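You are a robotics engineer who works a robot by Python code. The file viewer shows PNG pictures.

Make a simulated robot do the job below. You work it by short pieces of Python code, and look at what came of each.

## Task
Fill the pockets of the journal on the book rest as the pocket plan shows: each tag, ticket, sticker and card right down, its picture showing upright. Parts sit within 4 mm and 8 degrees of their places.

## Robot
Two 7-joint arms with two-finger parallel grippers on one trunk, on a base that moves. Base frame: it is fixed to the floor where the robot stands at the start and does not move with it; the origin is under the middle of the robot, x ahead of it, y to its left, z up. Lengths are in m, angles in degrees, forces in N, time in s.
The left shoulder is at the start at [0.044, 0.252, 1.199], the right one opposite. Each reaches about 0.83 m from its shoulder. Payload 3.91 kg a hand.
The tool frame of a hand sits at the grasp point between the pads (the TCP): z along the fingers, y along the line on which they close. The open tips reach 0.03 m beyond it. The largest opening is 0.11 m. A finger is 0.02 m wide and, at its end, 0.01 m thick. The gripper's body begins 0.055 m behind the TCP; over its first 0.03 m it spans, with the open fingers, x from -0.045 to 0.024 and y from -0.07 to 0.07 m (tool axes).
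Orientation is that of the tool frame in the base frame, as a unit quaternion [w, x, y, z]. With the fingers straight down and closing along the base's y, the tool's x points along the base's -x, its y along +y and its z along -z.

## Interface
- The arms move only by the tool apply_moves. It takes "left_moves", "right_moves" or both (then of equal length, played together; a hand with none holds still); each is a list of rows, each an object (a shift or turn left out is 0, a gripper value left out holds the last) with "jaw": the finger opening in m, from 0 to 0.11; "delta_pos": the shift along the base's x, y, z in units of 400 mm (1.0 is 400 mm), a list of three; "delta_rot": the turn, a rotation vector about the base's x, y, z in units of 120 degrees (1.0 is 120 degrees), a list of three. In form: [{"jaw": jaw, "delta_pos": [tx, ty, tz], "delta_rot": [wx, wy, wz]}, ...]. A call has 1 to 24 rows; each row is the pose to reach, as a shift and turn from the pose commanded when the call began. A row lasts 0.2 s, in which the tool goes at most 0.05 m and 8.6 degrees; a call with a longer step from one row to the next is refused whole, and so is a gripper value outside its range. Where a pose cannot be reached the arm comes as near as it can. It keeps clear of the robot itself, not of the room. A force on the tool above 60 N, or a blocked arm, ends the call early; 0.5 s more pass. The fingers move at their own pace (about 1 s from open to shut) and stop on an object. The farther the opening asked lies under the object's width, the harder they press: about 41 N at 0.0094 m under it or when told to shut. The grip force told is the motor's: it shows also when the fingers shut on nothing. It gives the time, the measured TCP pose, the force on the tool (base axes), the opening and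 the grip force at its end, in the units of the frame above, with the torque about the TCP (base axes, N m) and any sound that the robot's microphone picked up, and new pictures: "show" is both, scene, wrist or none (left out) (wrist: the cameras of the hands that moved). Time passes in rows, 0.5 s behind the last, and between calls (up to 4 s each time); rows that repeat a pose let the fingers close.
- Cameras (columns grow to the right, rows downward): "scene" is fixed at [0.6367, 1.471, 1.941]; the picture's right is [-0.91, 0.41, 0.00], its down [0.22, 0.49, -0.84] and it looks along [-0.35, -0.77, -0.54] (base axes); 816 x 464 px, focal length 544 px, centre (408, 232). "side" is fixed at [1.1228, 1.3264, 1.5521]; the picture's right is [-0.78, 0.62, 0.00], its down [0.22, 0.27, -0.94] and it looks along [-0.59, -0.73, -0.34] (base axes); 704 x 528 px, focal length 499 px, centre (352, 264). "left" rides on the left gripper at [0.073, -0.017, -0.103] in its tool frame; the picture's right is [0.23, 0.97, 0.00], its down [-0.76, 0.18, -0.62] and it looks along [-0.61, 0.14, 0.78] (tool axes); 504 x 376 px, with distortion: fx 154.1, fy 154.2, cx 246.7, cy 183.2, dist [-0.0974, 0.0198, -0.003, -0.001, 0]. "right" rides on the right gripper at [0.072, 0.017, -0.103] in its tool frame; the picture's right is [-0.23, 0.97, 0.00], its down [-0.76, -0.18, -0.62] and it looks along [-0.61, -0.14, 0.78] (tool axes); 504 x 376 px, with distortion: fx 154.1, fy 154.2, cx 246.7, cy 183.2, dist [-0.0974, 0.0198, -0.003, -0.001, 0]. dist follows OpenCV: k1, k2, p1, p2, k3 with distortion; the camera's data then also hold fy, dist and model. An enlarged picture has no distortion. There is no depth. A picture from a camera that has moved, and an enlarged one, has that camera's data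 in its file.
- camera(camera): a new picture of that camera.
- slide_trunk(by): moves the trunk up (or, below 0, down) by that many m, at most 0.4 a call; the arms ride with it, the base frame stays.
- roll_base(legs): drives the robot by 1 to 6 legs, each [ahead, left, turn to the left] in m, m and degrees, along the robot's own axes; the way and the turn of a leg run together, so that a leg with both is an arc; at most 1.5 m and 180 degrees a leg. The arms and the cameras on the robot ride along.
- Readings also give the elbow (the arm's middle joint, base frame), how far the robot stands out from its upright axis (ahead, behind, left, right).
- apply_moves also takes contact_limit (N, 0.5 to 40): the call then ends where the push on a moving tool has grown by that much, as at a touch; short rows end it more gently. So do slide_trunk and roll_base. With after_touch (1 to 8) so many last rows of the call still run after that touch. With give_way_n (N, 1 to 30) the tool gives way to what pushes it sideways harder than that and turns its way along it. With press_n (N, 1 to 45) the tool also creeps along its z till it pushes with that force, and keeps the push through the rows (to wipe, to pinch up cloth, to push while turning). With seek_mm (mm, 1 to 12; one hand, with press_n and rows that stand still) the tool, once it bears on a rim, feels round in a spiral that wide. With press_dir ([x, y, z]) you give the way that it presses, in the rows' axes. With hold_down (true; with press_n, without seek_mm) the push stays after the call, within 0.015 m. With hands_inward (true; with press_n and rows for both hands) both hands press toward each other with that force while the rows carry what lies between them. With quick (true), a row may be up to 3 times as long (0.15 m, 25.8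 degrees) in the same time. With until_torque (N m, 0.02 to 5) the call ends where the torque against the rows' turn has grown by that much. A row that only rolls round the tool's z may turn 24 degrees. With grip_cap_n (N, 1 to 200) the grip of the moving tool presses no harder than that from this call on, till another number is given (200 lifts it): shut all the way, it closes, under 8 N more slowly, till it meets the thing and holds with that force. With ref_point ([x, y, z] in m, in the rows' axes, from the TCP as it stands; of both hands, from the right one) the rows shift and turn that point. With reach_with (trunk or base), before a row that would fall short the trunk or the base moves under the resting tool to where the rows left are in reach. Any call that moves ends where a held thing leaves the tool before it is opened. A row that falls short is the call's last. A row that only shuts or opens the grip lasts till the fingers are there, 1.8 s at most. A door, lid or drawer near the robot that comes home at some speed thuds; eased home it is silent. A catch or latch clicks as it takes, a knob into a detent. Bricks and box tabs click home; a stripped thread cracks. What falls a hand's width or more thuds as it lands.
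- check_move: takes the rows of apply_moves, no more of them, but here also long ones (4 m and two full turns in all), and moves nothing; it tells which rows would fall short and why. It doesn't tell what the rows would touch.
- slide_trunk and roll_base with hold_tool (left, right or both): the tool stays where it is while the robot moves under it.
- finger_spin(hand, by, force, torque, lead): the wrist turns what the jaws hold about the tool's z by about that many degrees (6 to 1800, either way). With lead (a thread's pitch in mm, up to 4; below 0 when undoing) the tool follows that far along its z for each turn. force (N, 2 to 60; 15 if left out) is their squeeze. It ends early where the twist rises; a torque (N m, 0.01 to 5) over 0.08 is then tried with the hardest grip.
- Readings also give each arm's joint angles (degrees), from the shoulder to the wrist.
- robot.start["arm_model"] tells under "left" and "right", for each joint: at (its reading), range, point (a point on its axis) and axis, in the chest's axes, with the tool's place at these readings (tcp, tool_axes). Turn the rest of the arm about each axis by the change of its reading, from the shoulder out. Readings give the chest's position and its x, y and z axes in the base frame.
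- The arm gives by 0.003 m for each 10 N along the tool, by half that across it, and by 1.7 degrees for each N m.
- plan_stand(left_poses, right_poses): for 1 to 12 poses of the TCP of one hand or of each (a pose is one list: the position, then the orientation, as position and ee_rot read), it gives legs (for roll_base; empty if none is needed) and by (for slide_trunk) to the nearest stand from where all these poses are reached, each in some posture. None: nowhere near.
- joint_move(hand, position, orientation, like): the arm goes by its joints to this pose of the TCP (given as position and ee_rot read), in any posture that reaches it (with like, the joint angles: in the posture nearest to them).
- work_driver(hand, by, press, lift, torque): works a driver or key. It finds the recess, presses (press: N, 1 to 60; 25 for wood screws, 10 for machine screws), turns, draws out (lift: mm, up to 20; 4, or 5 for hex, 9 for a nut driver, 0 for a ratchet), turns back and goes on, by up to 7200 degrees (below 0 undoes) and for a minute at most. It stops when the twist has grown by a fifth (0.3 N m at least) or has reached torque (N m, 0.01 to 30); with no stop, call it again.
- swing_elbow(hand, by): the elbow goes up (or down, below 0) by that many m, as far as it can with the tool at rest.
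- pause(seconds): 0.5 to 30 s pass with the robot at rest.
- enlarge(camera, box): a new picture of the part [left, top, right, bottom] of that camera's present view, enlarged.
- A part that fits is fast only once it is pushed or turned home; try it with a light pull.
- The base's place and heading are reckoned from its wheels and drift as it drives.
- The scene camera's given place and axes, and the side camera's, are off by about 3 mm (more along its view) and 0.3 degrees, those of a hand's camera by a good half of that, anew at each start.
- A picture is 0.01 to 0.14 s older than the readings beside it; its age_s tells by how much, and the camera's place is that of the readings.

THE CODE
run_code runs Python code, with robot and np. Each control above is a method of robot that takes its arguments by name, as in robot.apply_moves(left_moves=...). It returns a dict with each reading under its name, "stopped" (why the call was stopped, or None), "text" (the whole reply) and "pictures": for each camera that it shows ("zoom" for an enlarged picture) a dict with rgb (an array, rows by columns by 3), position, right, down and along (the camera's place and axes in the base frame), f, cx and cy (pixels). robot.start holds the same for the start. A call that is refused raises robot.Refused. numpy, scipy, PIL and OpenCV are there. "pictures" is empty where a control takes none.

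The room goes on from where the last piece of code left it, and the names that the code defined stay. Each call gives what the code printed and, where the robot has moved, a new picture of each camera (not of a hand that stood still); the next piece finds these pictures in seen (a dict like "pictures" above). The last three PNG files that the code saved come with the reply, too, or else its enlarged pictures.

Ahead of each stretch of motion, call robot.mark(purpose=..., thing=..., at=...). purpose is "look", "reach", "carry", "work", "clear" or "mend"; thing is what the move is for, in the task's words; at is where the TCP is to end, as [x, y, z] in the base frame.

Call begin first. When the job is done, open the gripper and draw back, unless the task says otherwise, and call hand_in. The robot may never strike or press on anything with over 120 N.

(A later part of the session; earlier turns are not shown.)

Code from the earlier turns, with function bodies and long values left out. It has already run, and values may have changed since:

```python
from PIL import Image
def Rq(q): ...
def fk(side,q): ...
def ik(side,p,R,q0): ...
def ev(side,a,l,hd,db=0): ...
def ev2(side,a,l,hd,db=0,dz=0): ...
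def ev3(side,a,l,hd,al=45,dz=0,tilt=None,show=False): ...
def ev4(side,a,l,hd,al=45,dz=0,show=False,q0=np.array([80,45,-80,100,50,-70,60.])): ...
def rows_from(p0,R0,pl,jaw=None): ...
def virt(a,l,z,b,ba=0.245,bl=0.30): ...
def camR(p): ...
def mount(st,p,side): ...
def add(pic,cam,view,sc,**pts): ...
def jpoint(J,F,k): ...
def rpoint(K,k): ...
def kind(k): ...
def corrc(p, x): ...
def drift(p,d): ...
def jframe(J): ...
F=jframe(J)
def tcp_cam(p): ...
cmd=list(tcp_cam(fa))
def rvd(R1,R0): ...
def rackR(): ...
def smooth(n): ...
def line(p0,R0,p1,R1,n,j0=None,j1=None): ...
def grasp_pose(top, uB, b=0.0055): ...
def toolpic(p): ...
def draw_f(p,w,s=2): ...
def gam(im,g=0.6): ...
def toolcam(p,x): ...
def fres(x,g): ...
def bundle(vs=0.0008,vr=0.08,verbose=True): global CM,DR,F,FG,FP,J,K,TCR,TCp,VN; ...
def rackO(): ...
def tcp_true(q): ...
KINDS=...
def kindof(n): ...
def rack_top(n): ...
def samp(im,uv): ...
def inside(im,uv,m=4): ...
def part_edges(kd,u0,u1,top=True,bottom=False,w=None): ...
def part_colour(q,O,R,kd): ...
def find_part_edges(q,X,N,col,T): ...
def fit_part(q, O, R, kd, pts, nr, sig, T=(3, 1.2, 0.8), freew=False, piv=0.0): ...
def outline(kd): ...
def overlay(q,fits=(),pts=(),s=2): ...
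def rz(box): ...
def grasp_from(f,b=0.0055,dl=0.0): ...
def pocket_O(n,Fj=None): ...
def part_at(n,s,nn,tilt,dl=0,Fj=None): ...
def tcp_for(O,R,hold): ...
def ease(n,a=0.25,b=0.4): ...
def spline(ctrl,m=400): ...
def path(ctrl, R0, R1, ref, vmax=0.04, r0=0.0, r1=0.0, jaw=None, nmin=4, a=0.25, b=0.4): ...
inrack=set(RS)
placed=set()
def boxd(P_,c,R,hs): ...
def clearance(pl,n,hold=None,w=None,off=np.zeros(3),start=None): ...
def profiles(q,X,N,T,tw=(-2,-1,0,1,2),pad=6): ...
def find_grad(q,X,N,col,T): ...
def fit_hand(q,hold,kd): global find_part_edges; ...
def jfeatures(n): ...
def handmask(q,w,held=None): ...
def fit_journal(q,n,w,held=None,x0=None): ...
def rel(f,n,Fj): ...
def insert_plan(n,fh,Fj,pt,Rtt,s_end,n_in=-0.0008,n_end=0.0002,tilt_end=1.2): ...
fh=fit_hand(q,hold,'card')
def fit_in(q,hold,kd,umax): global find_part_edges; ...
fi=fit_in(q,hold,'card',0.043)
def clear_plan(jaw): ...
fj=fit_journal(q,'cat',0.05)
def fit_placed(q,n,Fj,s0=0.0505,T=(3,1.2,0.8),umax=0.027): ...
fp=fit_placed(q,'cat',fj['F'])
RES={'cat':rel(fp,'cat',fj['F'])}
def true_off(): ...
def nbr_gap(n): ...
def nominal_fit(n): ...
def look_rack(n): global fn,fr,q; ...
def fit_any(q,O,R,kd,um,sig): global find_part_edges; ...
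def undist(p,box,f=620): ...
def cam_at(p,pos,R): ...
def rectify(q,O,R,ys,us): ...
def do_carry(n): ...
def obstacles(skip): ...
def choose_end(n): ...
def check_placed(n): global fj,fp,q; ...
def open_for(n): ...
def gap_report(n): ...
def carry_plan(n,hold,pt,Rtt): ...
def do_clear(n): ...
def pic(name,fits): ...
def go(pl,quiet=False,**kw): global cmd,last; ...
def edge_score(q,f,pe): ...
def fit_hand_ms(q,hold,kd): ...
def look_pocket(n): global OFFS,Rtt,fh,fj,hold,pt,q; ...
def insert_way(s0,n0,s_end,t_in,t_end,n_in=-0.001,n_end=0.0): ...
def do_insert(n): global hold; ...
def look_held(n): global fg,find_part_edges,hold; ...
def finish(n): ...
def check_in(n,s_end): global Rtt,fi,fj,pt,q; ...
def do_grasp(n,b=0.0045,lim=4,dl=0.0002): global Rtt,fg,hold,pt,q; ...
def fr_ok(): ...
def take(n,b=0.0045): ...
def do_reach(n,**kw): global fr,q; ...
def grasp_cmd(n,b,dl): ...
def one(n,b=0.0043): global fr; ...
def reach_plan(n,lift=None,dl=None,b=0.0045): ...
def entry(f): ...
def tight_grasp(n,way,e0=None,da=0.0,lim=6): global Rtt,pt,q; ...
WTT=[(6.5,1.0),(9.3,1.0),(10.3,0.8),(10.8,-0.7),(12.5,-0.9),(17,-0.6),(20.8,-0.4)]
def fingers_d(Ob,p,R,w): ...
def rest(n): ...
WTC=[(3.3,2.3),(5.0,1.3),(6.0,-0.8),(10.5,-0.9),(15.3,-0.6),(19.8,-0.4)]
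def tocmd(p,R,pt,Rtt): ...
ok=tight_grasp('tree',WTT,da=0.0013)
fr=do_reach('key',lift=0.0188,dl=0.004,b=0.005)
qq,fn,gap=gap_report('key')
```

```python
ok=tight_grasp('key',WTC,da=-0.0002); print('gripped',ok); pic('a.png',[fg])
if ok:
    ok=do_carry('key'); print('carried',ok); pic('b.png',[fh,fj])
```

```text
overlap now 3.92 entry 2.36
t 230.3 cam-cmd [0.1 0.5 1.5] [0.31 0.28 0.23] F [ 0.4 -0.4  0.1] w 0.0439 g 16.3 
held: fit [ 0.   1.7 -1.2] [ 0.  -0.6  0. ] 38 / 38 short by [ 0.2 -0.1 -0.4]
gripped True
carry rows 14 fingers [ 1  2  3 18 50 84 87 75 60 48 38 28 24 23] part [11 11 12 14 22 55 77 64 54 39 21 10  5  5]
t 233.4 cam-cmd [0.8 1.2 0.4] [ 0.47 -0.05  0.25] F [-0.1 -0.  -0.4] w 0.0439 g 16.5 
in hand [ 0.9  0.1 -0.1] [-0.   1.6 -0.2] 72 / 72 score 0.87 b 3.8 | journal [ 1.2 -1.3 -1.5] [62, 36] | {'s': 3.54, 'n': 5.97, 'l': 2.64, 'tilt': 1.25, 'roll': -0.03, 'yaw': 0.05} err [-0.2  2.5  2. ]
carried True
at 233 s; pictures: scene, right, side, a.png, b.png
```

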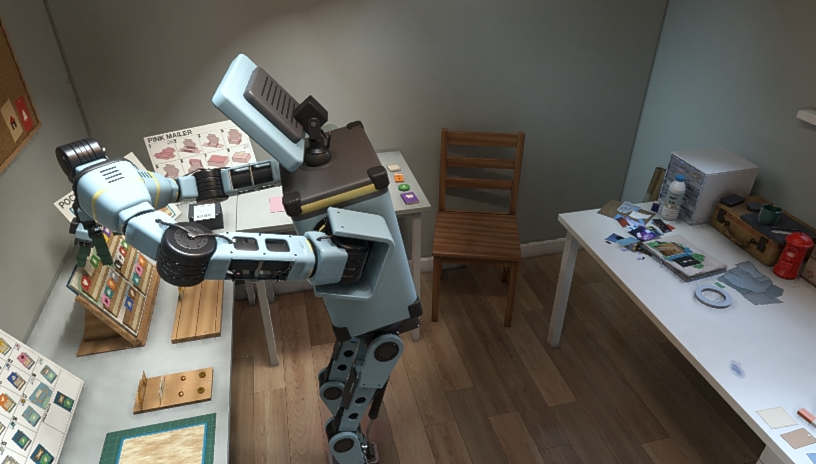

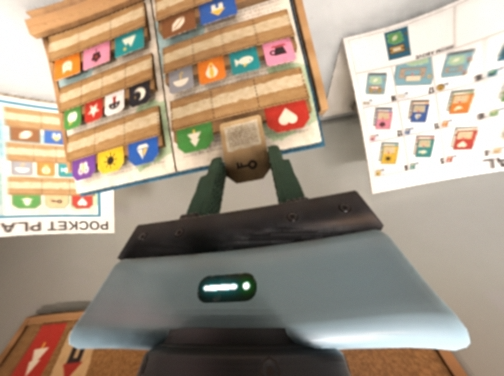

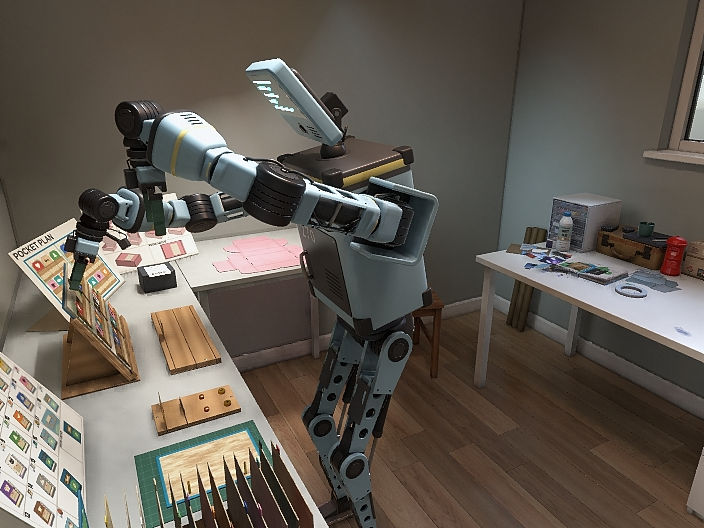

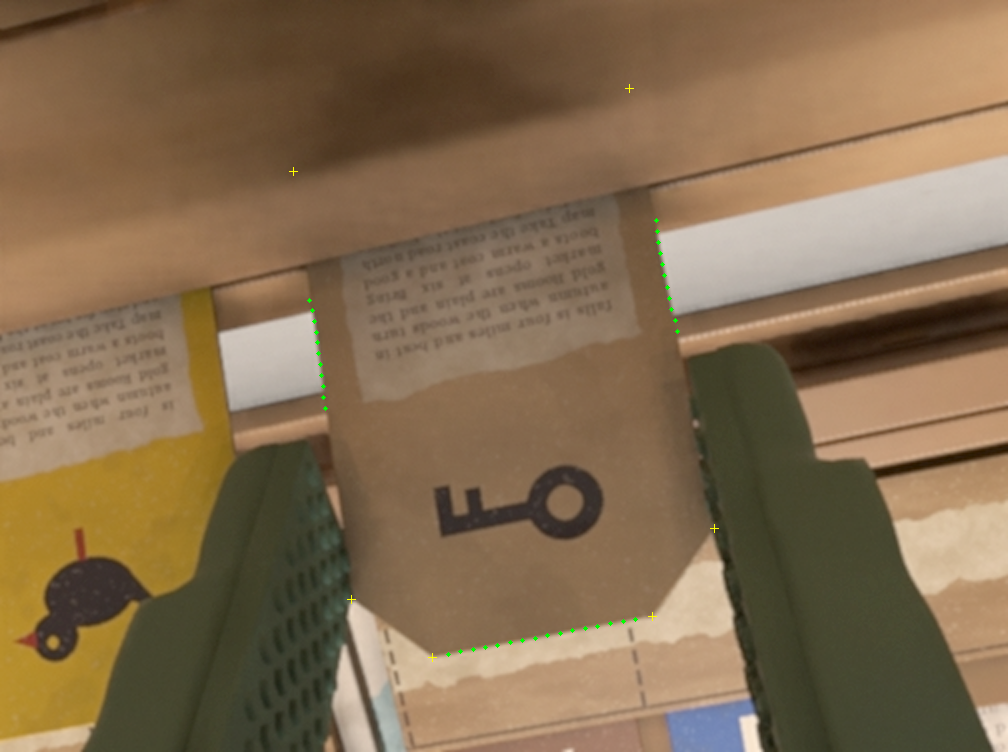

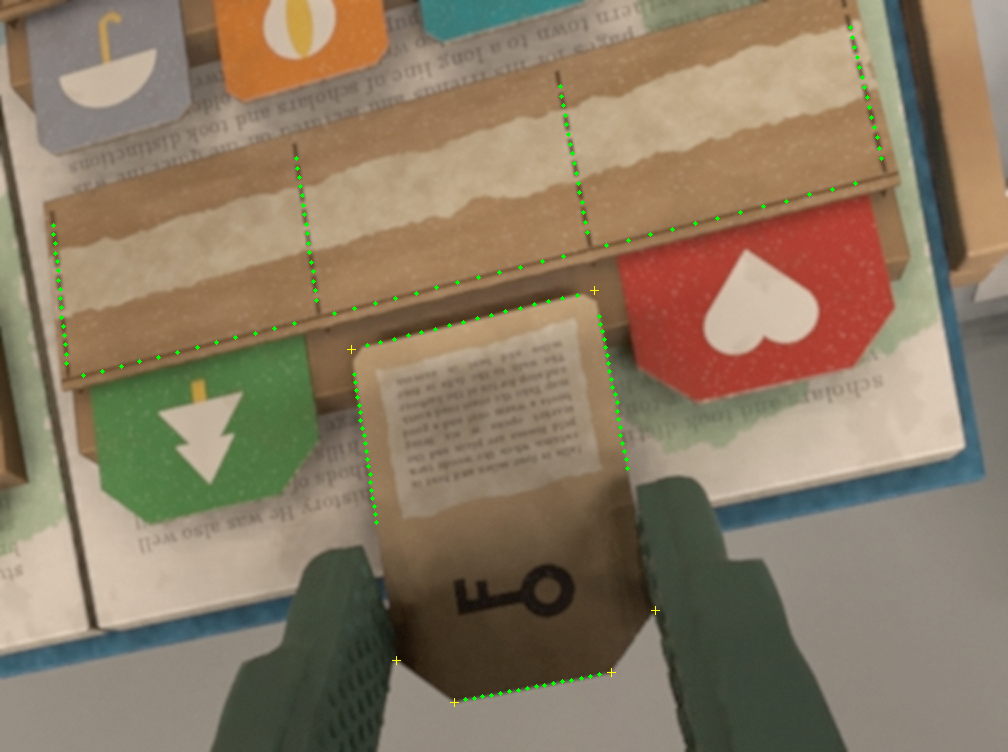

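```python
ok=do_insert('key'); print('inserted',ok); pic('b.png',[fi,fj])
```

```text
s_end 30 tilt 2.5 finger clearance [22.3 19.6 17.6 14.5 11.3  9.8  8.2  5.9  4.7  3.4]
t 235.6 cam-cmd [ 0.7 -0.3  2.1] [ 0.36  0.3  -0.14] F [ 0.1 -0.4  0.1] w 0.0439 g 16.4 
in pocket 38 / 38 {'s': 29.79, 'n': 1.71, 'l': 0.35, 'tilt': 0.92, 'roll': 0.22, 'yaw': -0.63} front colour [0.47 0.33 0.2 ]
inserted True
at 236 s; pictures: scene, right, side, b.png
```

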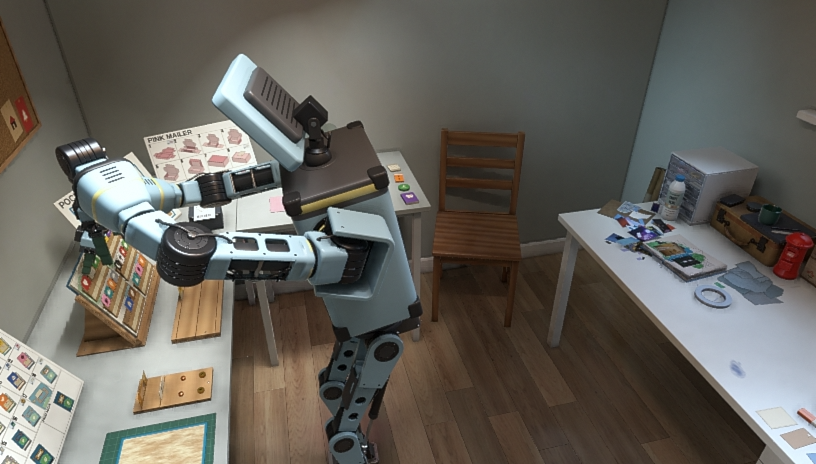

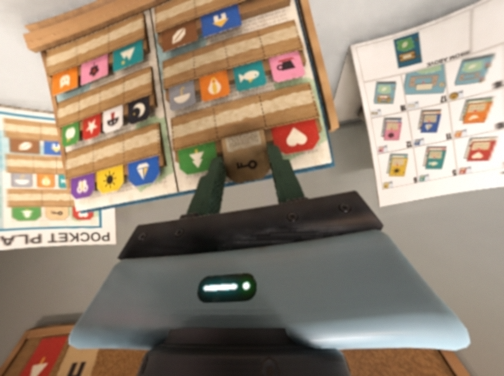

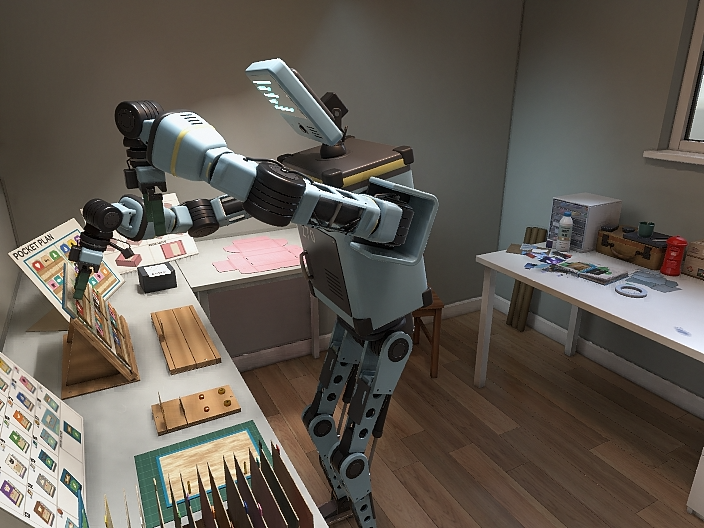

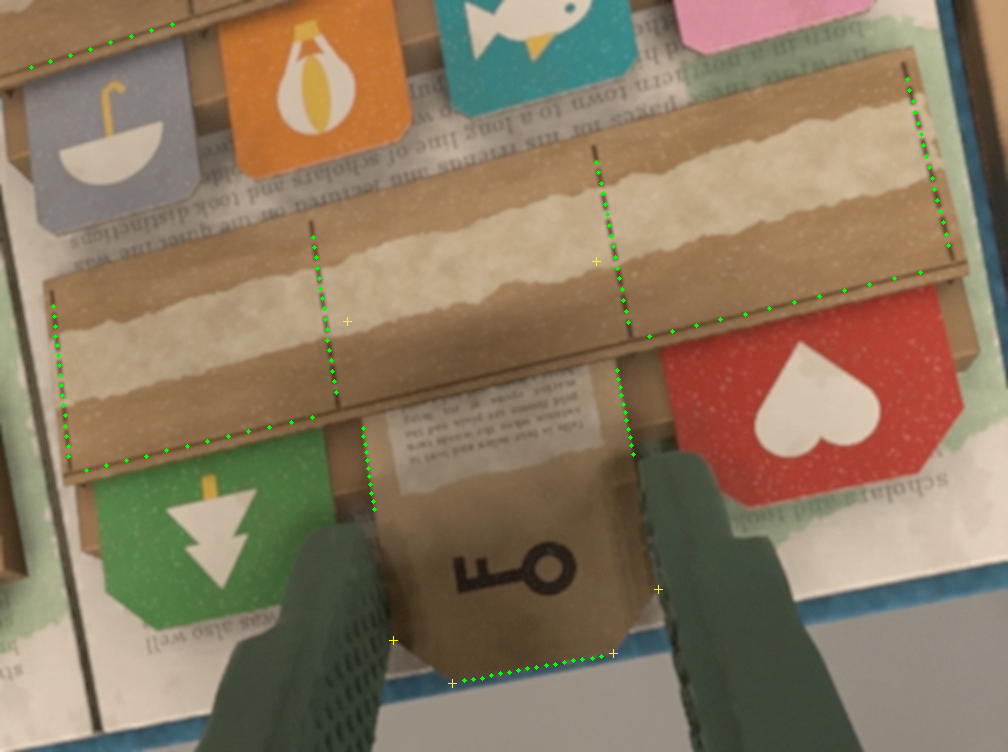

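```python
ok=do_clear('key'); print('placed',ok); pic('c.png',[fp,fj])
```

```text
t 237.2 cam-cmd [-1.2 -1.3  3.5] [ 0.39  0.28 -0.18] F [-0.5  0.7  0.1] w 0.0481 g 0.1 
PLACED key {'s': 49.39, 'n': 0.28, 'l': -0.7, 'tilt': -0.02, 'roll': 0.62, 'yaw': -0.05} 38 / 40
placed True
at 237 s; pictures: scene, right, side, c.png
```

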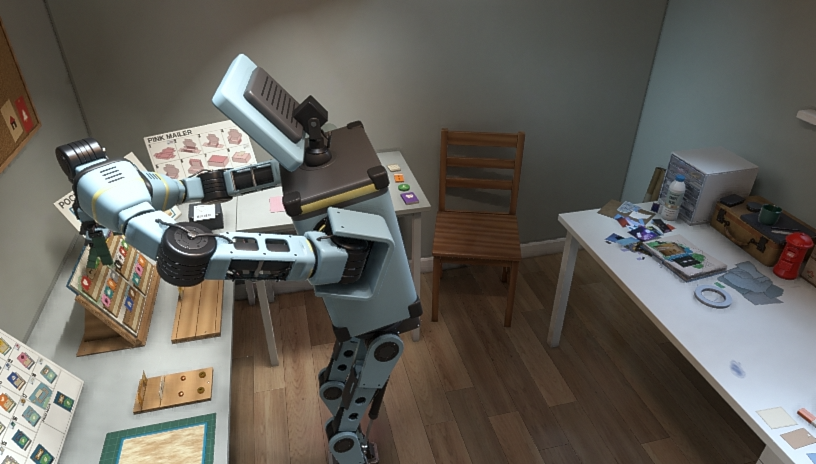

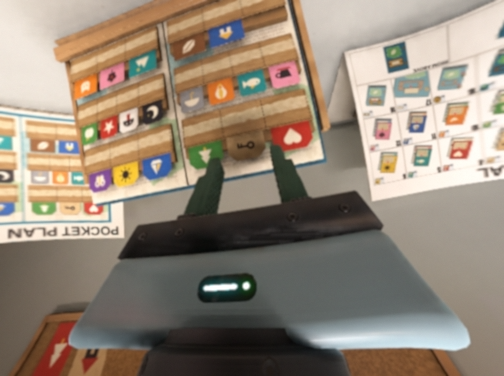

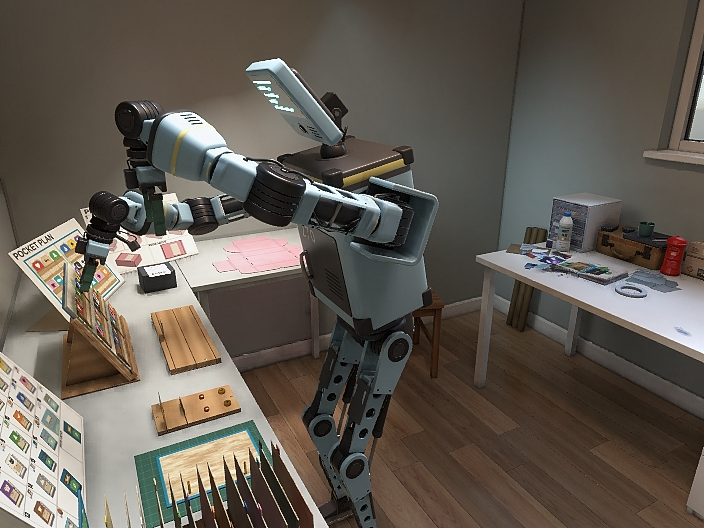

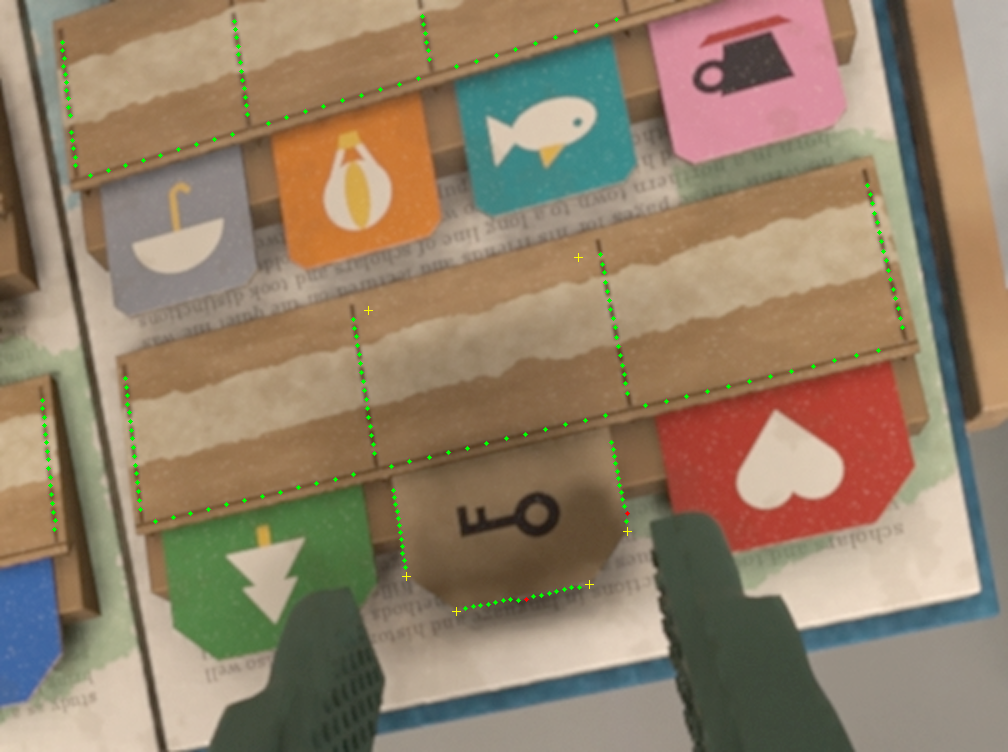

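```python
n='bird'; fr=do_reach(n); pic('a.png',[fr]); ok=fr_ok(); print('rack fit',ok)
if ok:
    ok=do_grasp(n,b=0.0048); print('gripped',ok)
if ok:
    ok=do_carry(n); print('carried',ok); pic('a.png',[fh,fj])
if ok:
    ok=do_insert(n); print('inserted',ok); pic('b.png',[fi,fj])
```

```text
reach rows 11 clear [25 30 46 62 70 83 95 99 99 99 99]
t 239.8 cam-cmd [-1.7 -2.2  3.6] [0.18 0.2  0.04] F [-1.   0.1 -0.3] w 0.0522 g 0.1 
bird fit [ 1.83 -3.73  0.47] [-0.09  1.27 -0.3 ] 76 / 80 to go [  4.71  -1.37 -14.28] true-cmd [-1.75 -2.18  3.57]
rack fit True
t 241.5 cam-cmd [-0.3 -1.2  3. ] [0.14 0.16 0.07] F [ 0.4 -0.2  0.8] w 0.0441 g 16.6 
held: fit [ 0.8  1.  -1.5] [ 0.2 -0.3 -0.2] 48 / 48 short by [-0.6 -0.1 -0.9]
gripped True
carry rows 12 fingers [99 99 99 99 99 92 74 56 33 17 10  9] part [99 99 99 99 99 81 62 48 28 13  6  5]
t 244.1 cam-cmd [ 0.1 -0.7  4.8] [ 0.22  0.32 -0.12] F [ 0.2  0.4 -0.5] w 0.0441 g 16.3 
in hand [0.7 0.  0. ] [-0.  2. -0.] 82 / 82 score 0.97 b 4.6 | journal [-1.4 -0.6 -0.7] [70, 27] | {'s': 1.5, 'n': 8.47, 'l': -1.1, 'tilt': 0.39, 'roll': -0.05, 'yaw': -0.1} err [-1.1 -0.1  3.8]
carried True
s_end 35 tilt 3.3 finger clearance [11.2  7.7  4.4  4.2  4.3  4.1  4.2  4.   4.1  3.3  3.3]
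t 246.4 cam-cmd [0.3 0.9 2.8] [ 0.42  0.23 -0.02] F [0.9 0.7 0.5] w 0.0441 g 17.3 
in pocket 40 / 40 {'s': 35.33, 'n': 1.21, 'l': 1.67, 'tilt': 1.91, 'roll': 0.27, 'yaw': 0.13} front colour [0.48 0.33 0.19]
inserted True
at 246 s; pictures: scene, right, side, a.png, b.png
```

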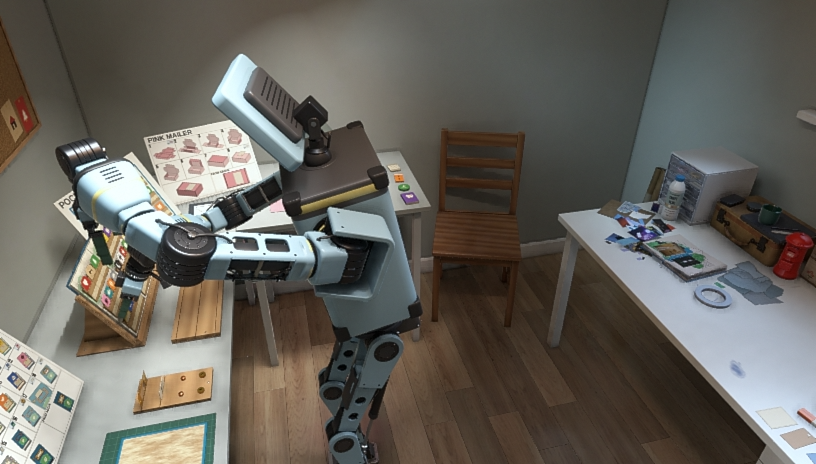

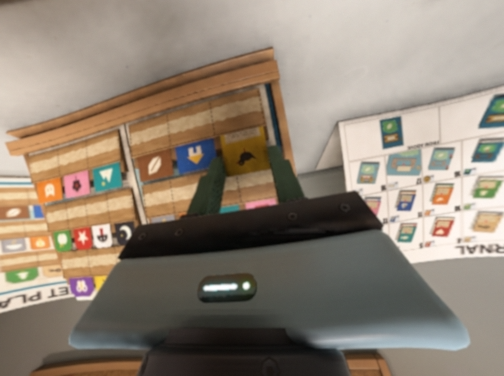

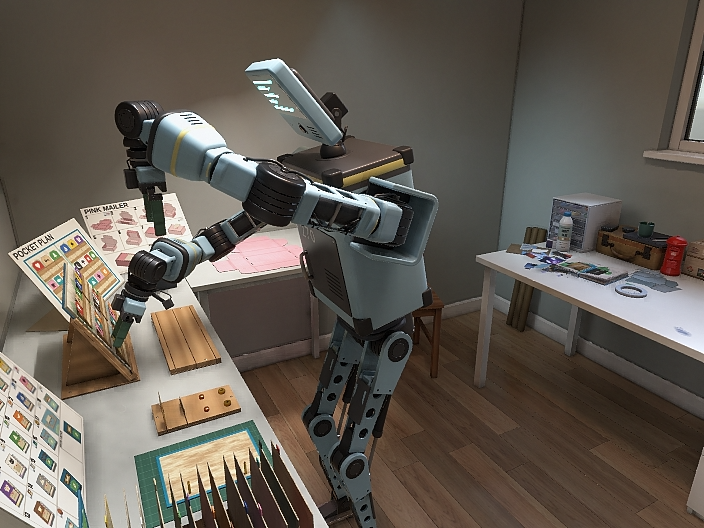

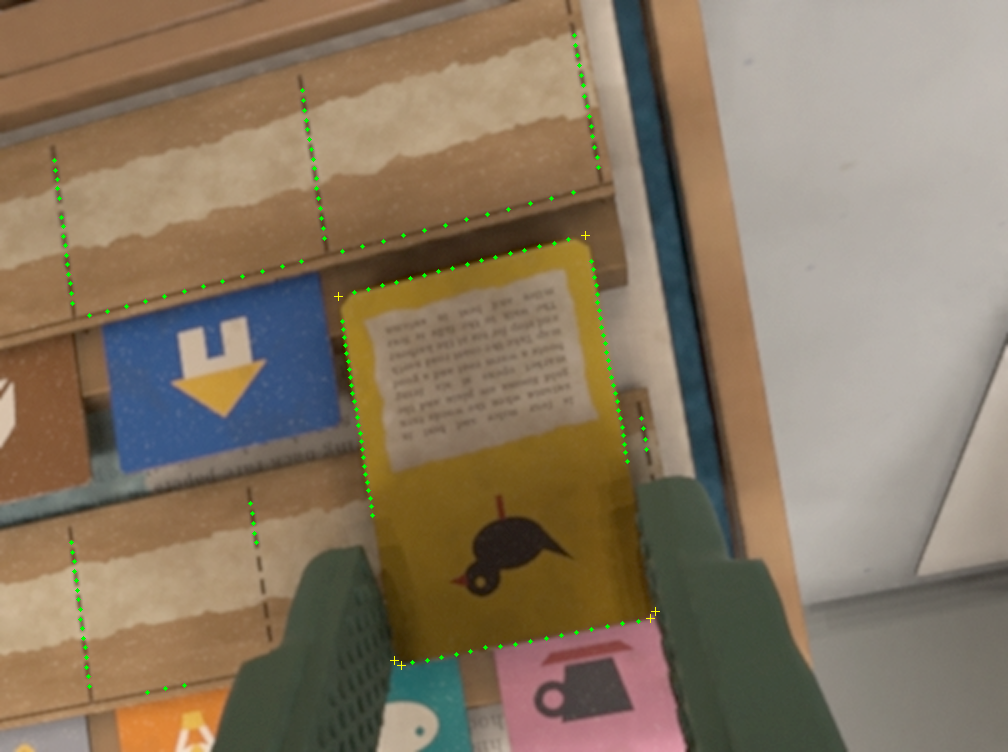

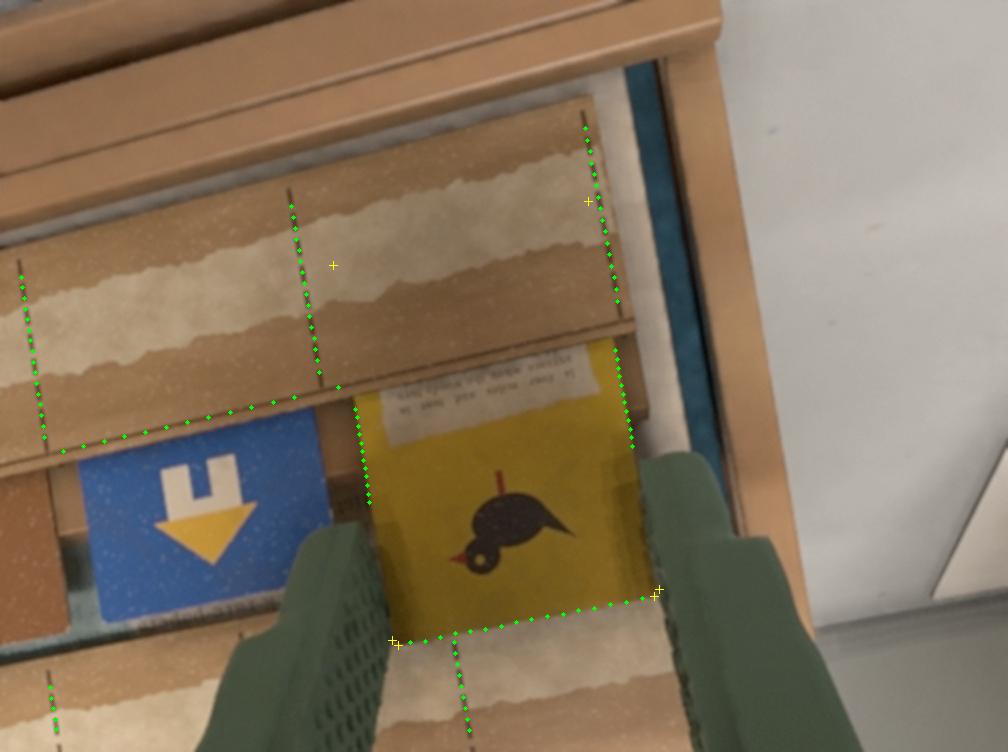

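```python
print(F['rn'],F['rd'],F['L'],cmd[0], last['left_position'] if 'left_position' in last else [k for k in last if k.startswith('left')])
jaw=KINDS[kindof('bird')]['w']+0.0035
d=0.022*F['rn']-0.010*F['rd']
p0=cmd[0]
ctrl=[p0+0.7*d, p0+0.05*F['rn']-0.03*F['rd']-0.005*F['L'], p0+0.085*F['rn']-0.09*F['rd']-0.05*F['L'], p0+0.10*F['rn']-0.15*F['rd']-0.11*F['L']]
tail=path(ctrl,cmd[1],cmd[1],np.zeros(3),vmax=0.042,jaw=lambda e: jaw+ (0.07-jaw)*min(1,max(0,(e-0.2)/0.6)),a=0.2,b=0.4)
plc=[(p0,cmd[1],jaw),(p0+0.25*d,cmd[1],jaw),(p0+0.7*d,cmd[1],jaw)]+tail
for p,R,j in plc: print(np.round(p,3),np.round(np.array([F['rn'],F['rd'],F['L']])@(p-p0)*1000),round(j,4))
print(robot.check_move(right_moves=rows_from(cmd[0],cmd[1],plc))['text'])
print(last['text'])
```

```text
[-0.9246  0.1664  0.3426] [-0.3372  0.0607 -0.9395] [0.1771 0.9842 0.    ] [0.874  0.0305 0.9276] [0.8175, 0.2878, 1.2909]
[0.874 0.031 0.928] [0. 0. 0.] 0.0485
[0.87  0.031 0.932] [ 5. -2. -0.] 0.0485
[0.862 0.033 0.939] [15. -7.  0.] 0.0485
[0.855 0.031 0.951] [ 26. -15.  -3.] 0.0485
[0.838 0.018 0.985] [ 51. -43. -19.] 0.0509
[ 0.827 -0.002  1.02 ] [ 70. -73. -41.] 0.0582
[ 0.819 -0.026  1.053] [  84. -103.  -66.] 0.0655
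[ 0.815 -0.052  1.083] [  95. -131.  -91.] 0.07
[ 0.813 -0.067  1.1  ] [  99. -147. -107.] 0.07
[ 0.813 -0.07   1.103] [ 100. -150. -110.] 0.07
every row is in reach
clock: 246.4
left_position: [0.8175, 0.2878, 1.2909]
left_ee_rot: [-0.001, 0.085, 0.996, 0.0]
left_contact_force: [0.5, 0.8, -0.5]
left_wrist_torque: [-0.03, 0.01, 0.01]
left_width: 0.1097
left_gripper_force: 0.1
left_joint angles: [120.7, 18.8, -77.1, 68.1, -79.4, 113.7, -126.3]
left_elbow: [0.667, 0.5237, 1.3543]
right_position: [0.8735, 0.0332, 0.9297]
right_ee_rot: [0.249, 0.083, 0.965, -0.019]
right_contact_force: [1.0, 0.5, 0.5]
right_wrist_torque: [0.0, 0.0, 0.0]
right_width: 0.0441
right_gripper_force: 17.3
right_joint angles: [66.9, 17.6, -58.6, 77.3, 31.8, -78.6, 47.8]
right_elbow: [0.5266, -0.1206, 1.0696]
right joints allow a turn about the tool's z of: [160.0, -250.0]
trunk travel left (down, up): [-0.495, 0.02]
robot x, y, heading: [0.2919, 0.2535, -9.7]
stands out: [0.636, 0.28, 0.407, 0.408]
chest position: [0.2902, 0.2536, 1.2466]
chest axes: [[0.9642, -0.1652, -0.2073], [0.1688, 0.9856, 0.0], [0.2043, -0.035, 0.9783]]
at 246 s; pictures: scene, side
```

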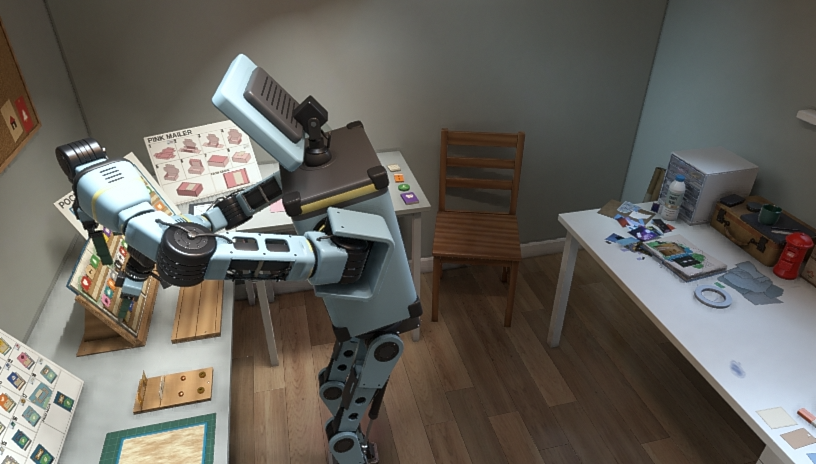

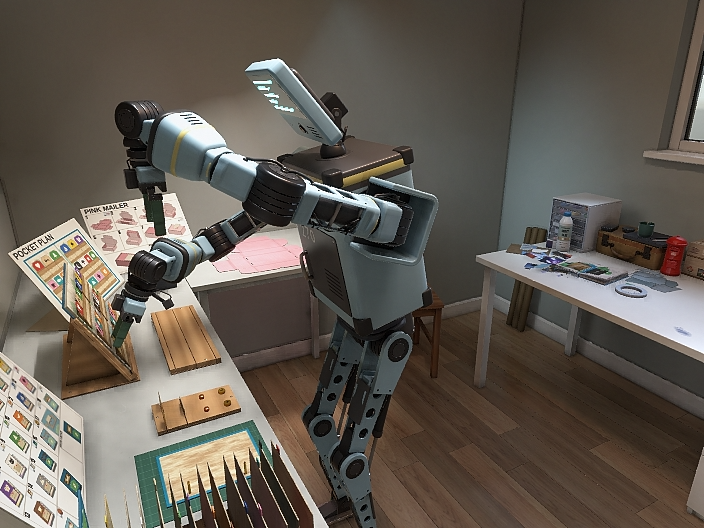

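```python
robot.mark(purpose='clear',thing='bird card',at=[float(v) for v in plc[-1][0]])
r=go(plc); placed.add('bird')
z=robot.enlarge(camera='right',box=[160,60,340,195])['pictures']['zoom']
Image.fromarray(z['rgb']).rotate(180).save('a.png')
```

```text
t 249.2 cam-cmd [-1.  -0.4  3.5] [0.31 0.44 0.1 ] F [-0.6  0.5  0. ] w 0.0701 g 0.1
at 249 s; pictures: scene, right, side, a.png
```

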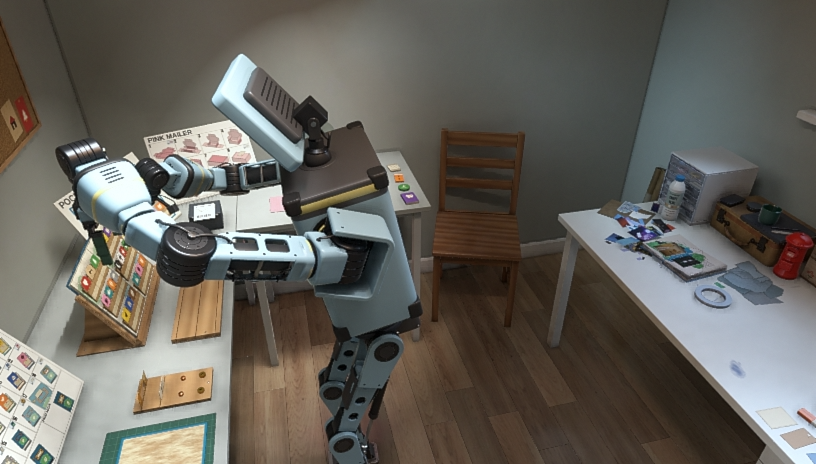

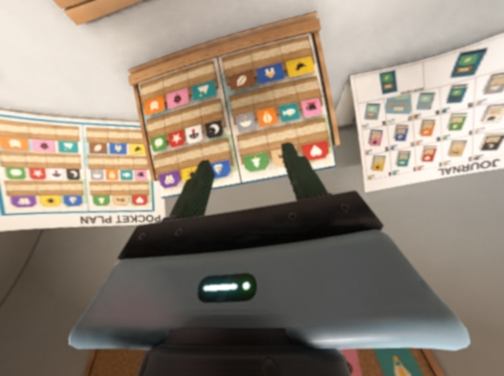

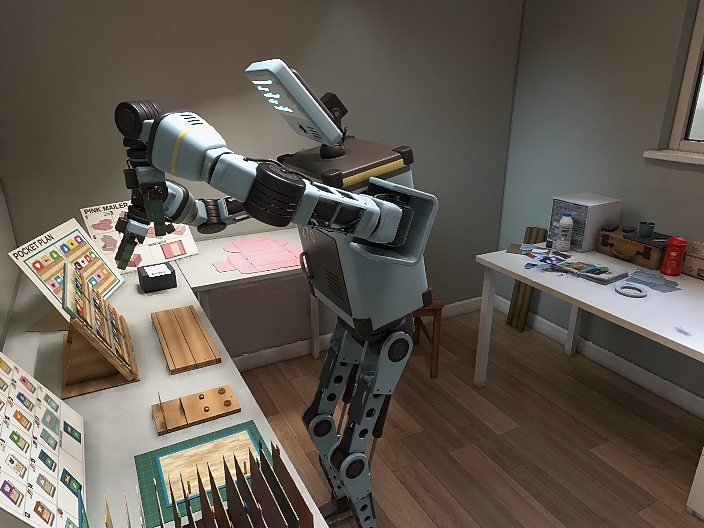

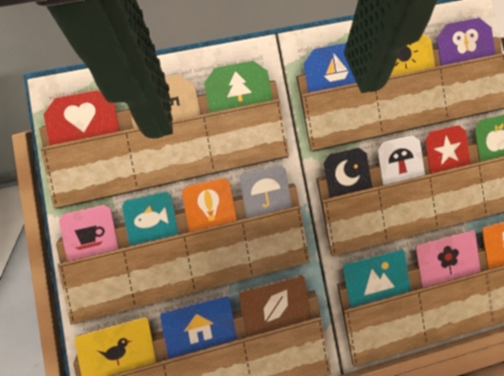

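```python
def zz(cam,box):
    return robot.enlarge(camera=cam,box=box)['pictures']['zoom']
def warp(z,O,ex,ey,W,H,res):
    u,v=np.meshgrid(np.arange(W),np.arange(H)); P=O+u[...,None]*res*ex+v[...,None]*res*ey-np.array(z['position'])
    d=P@np.array(z['along']); x=z['cx']+z['f']*(P@np.array(z['right']))/d; y=z['cy']+z['f']*(P@np.array(z['down']))/d
    import cv2
    im=cv2.remap(np.ascontiguousarray(z['rgb']),x.astype(np.float32),y.astype(np.float32),cv2.INTER_CUBIC)
    m=(x>2)&(y>2)&(x<z['rgb'].shape[1]-3)&(y<z['rgb'].shape[0]-3)
    return im,m
ctr=np.mean([pocket_O(k) for k in placed],axis=0)
O=ctr+0.20*F['L']-0.135*F['rd']; W,H,res=1600,1000,0.00025
out=np.zeros((H,W,3),np.uint8)
for box in ([110,30,340,200],[125,60,235,142],[125,115,235,197],[215,40,325,122],[220,95,330,177]):
    im,m=warp(zz('right',box),O,-F['L'],F['rd'],W,H,res); out[m]=im[m]
Image.fromarray(out).save('a.png')
z=zz('right',[0,110,165,233]); Image.fromarray(z['rgb']).rotate(180).resize((1008,752),Image.LANCZOS).save('b.png')
z=zz('left',[25,72,190,195]); Image.fromarray(z['rgb']).resize((1008,752),Image.LANCZOS).save('c.png')
```

```text
at 249 s; pictures: a.png, b.png, c.png
```

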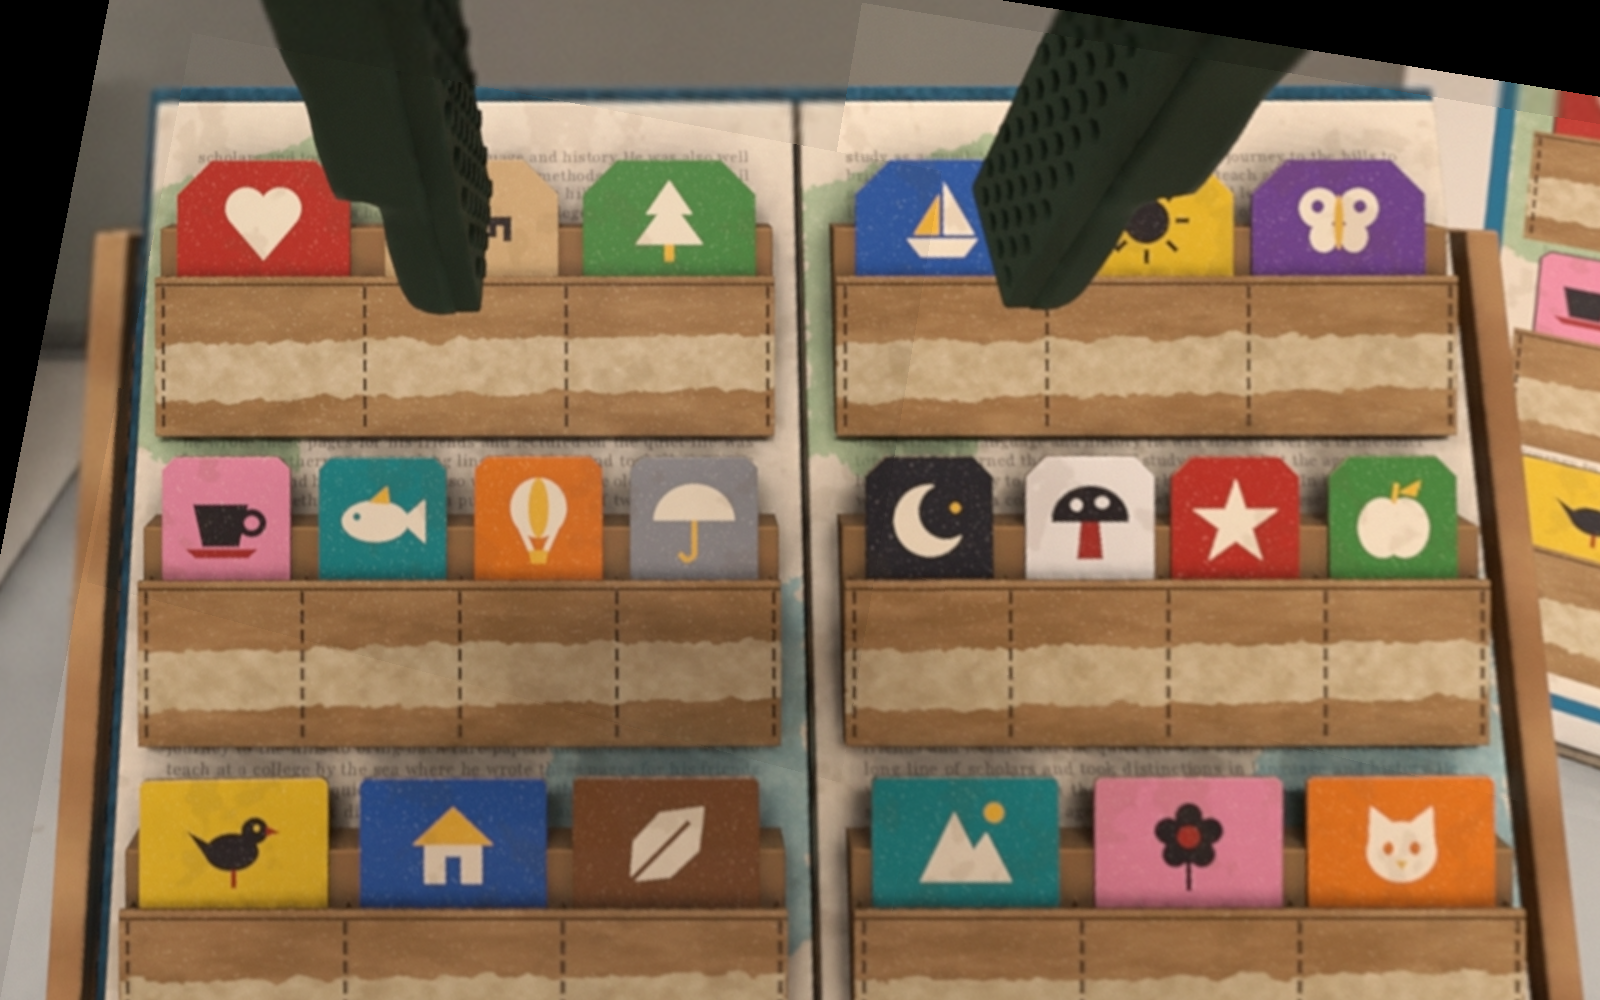

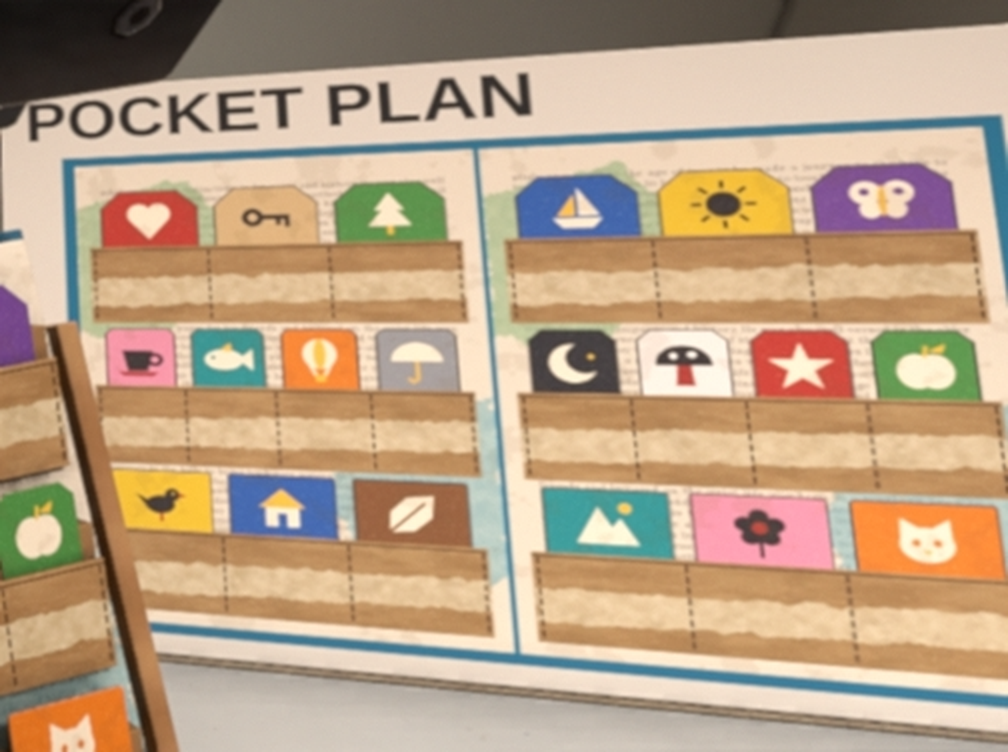

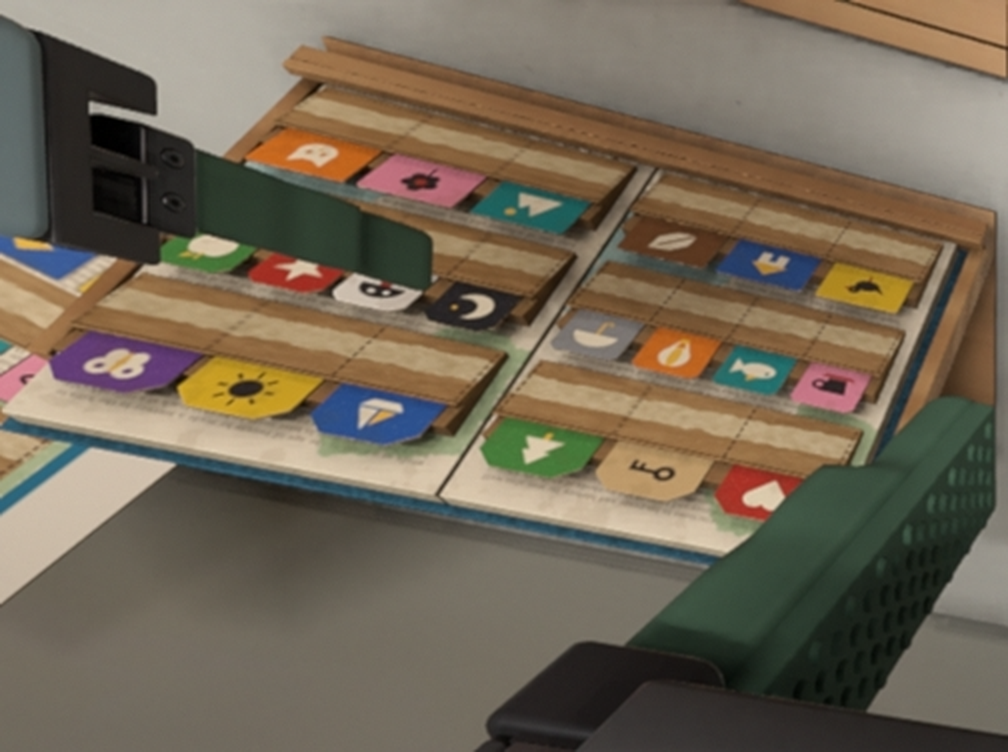

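```python
n='bird'; kd=kindof(n); q=rz([245,38,335,105]); fj=fit_journal(q,n,KINDS[kd]['w']+0.004)
O,R=part_at(n,0.0494,0.0002,0,0,fj['F']); fp=fit_any(q,O,R,kd,0.028,[0.0002,0.002,0.003,1.5,0.2,0.2]); RES[n]=rel(fp,n,fj['F'])
print(fp['n'],fp['N'],fj['n']); pic('a.png',[fp,fj])
for k,v in RES.items(): print(k,v['s'],v['l'],v['roll'])
print(len(RES),inrack)
```

```text
50 50 [101, 39]
cat 49.38 -0.07 -0.0
fish 49.56 0.25 0.1
boat 49.8 0.37 0.2
flower 49.33 -0.75 -0.01
house 49.76 0.58 0.1
butterfly 49.41 1.25 0.02
cup 49.35 0.5 0.11
umbrella 49.58 0.36 0.1
mushroom 49.09 -1.27 -0.17
apple 49.61 0.98 -0.04
sun 49.78 -0.78 -0.03
heart 49.57 0.9 0.04
mountain 50.1 0.84 0.17
star 49.6 1.39 -0.17
leaf 49.62 1.26 0.05
balloon 49.65 0.25 0.19
moon 50.09 -0.47 -0.13
tree 49.65 -0.5 0.12
key 49.39 -0.7 0.62
bird 49.52 1.77 0.52
20 set()
at 249 s; pictures: a.png
```

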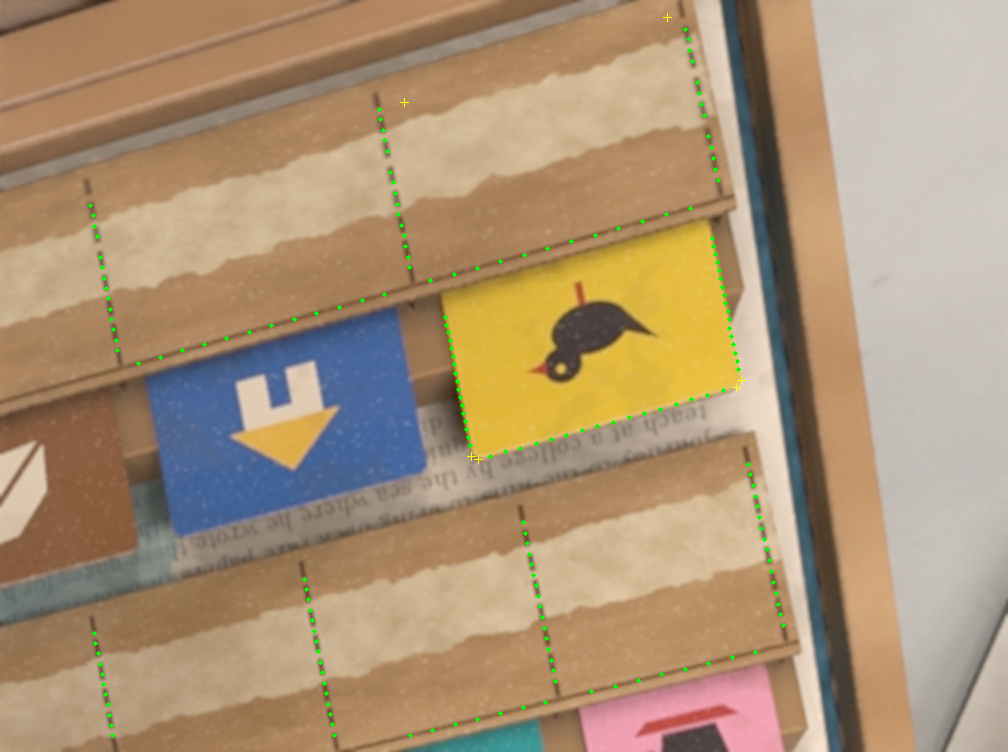

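Request:
hand_in()

```text
Handed in.
```

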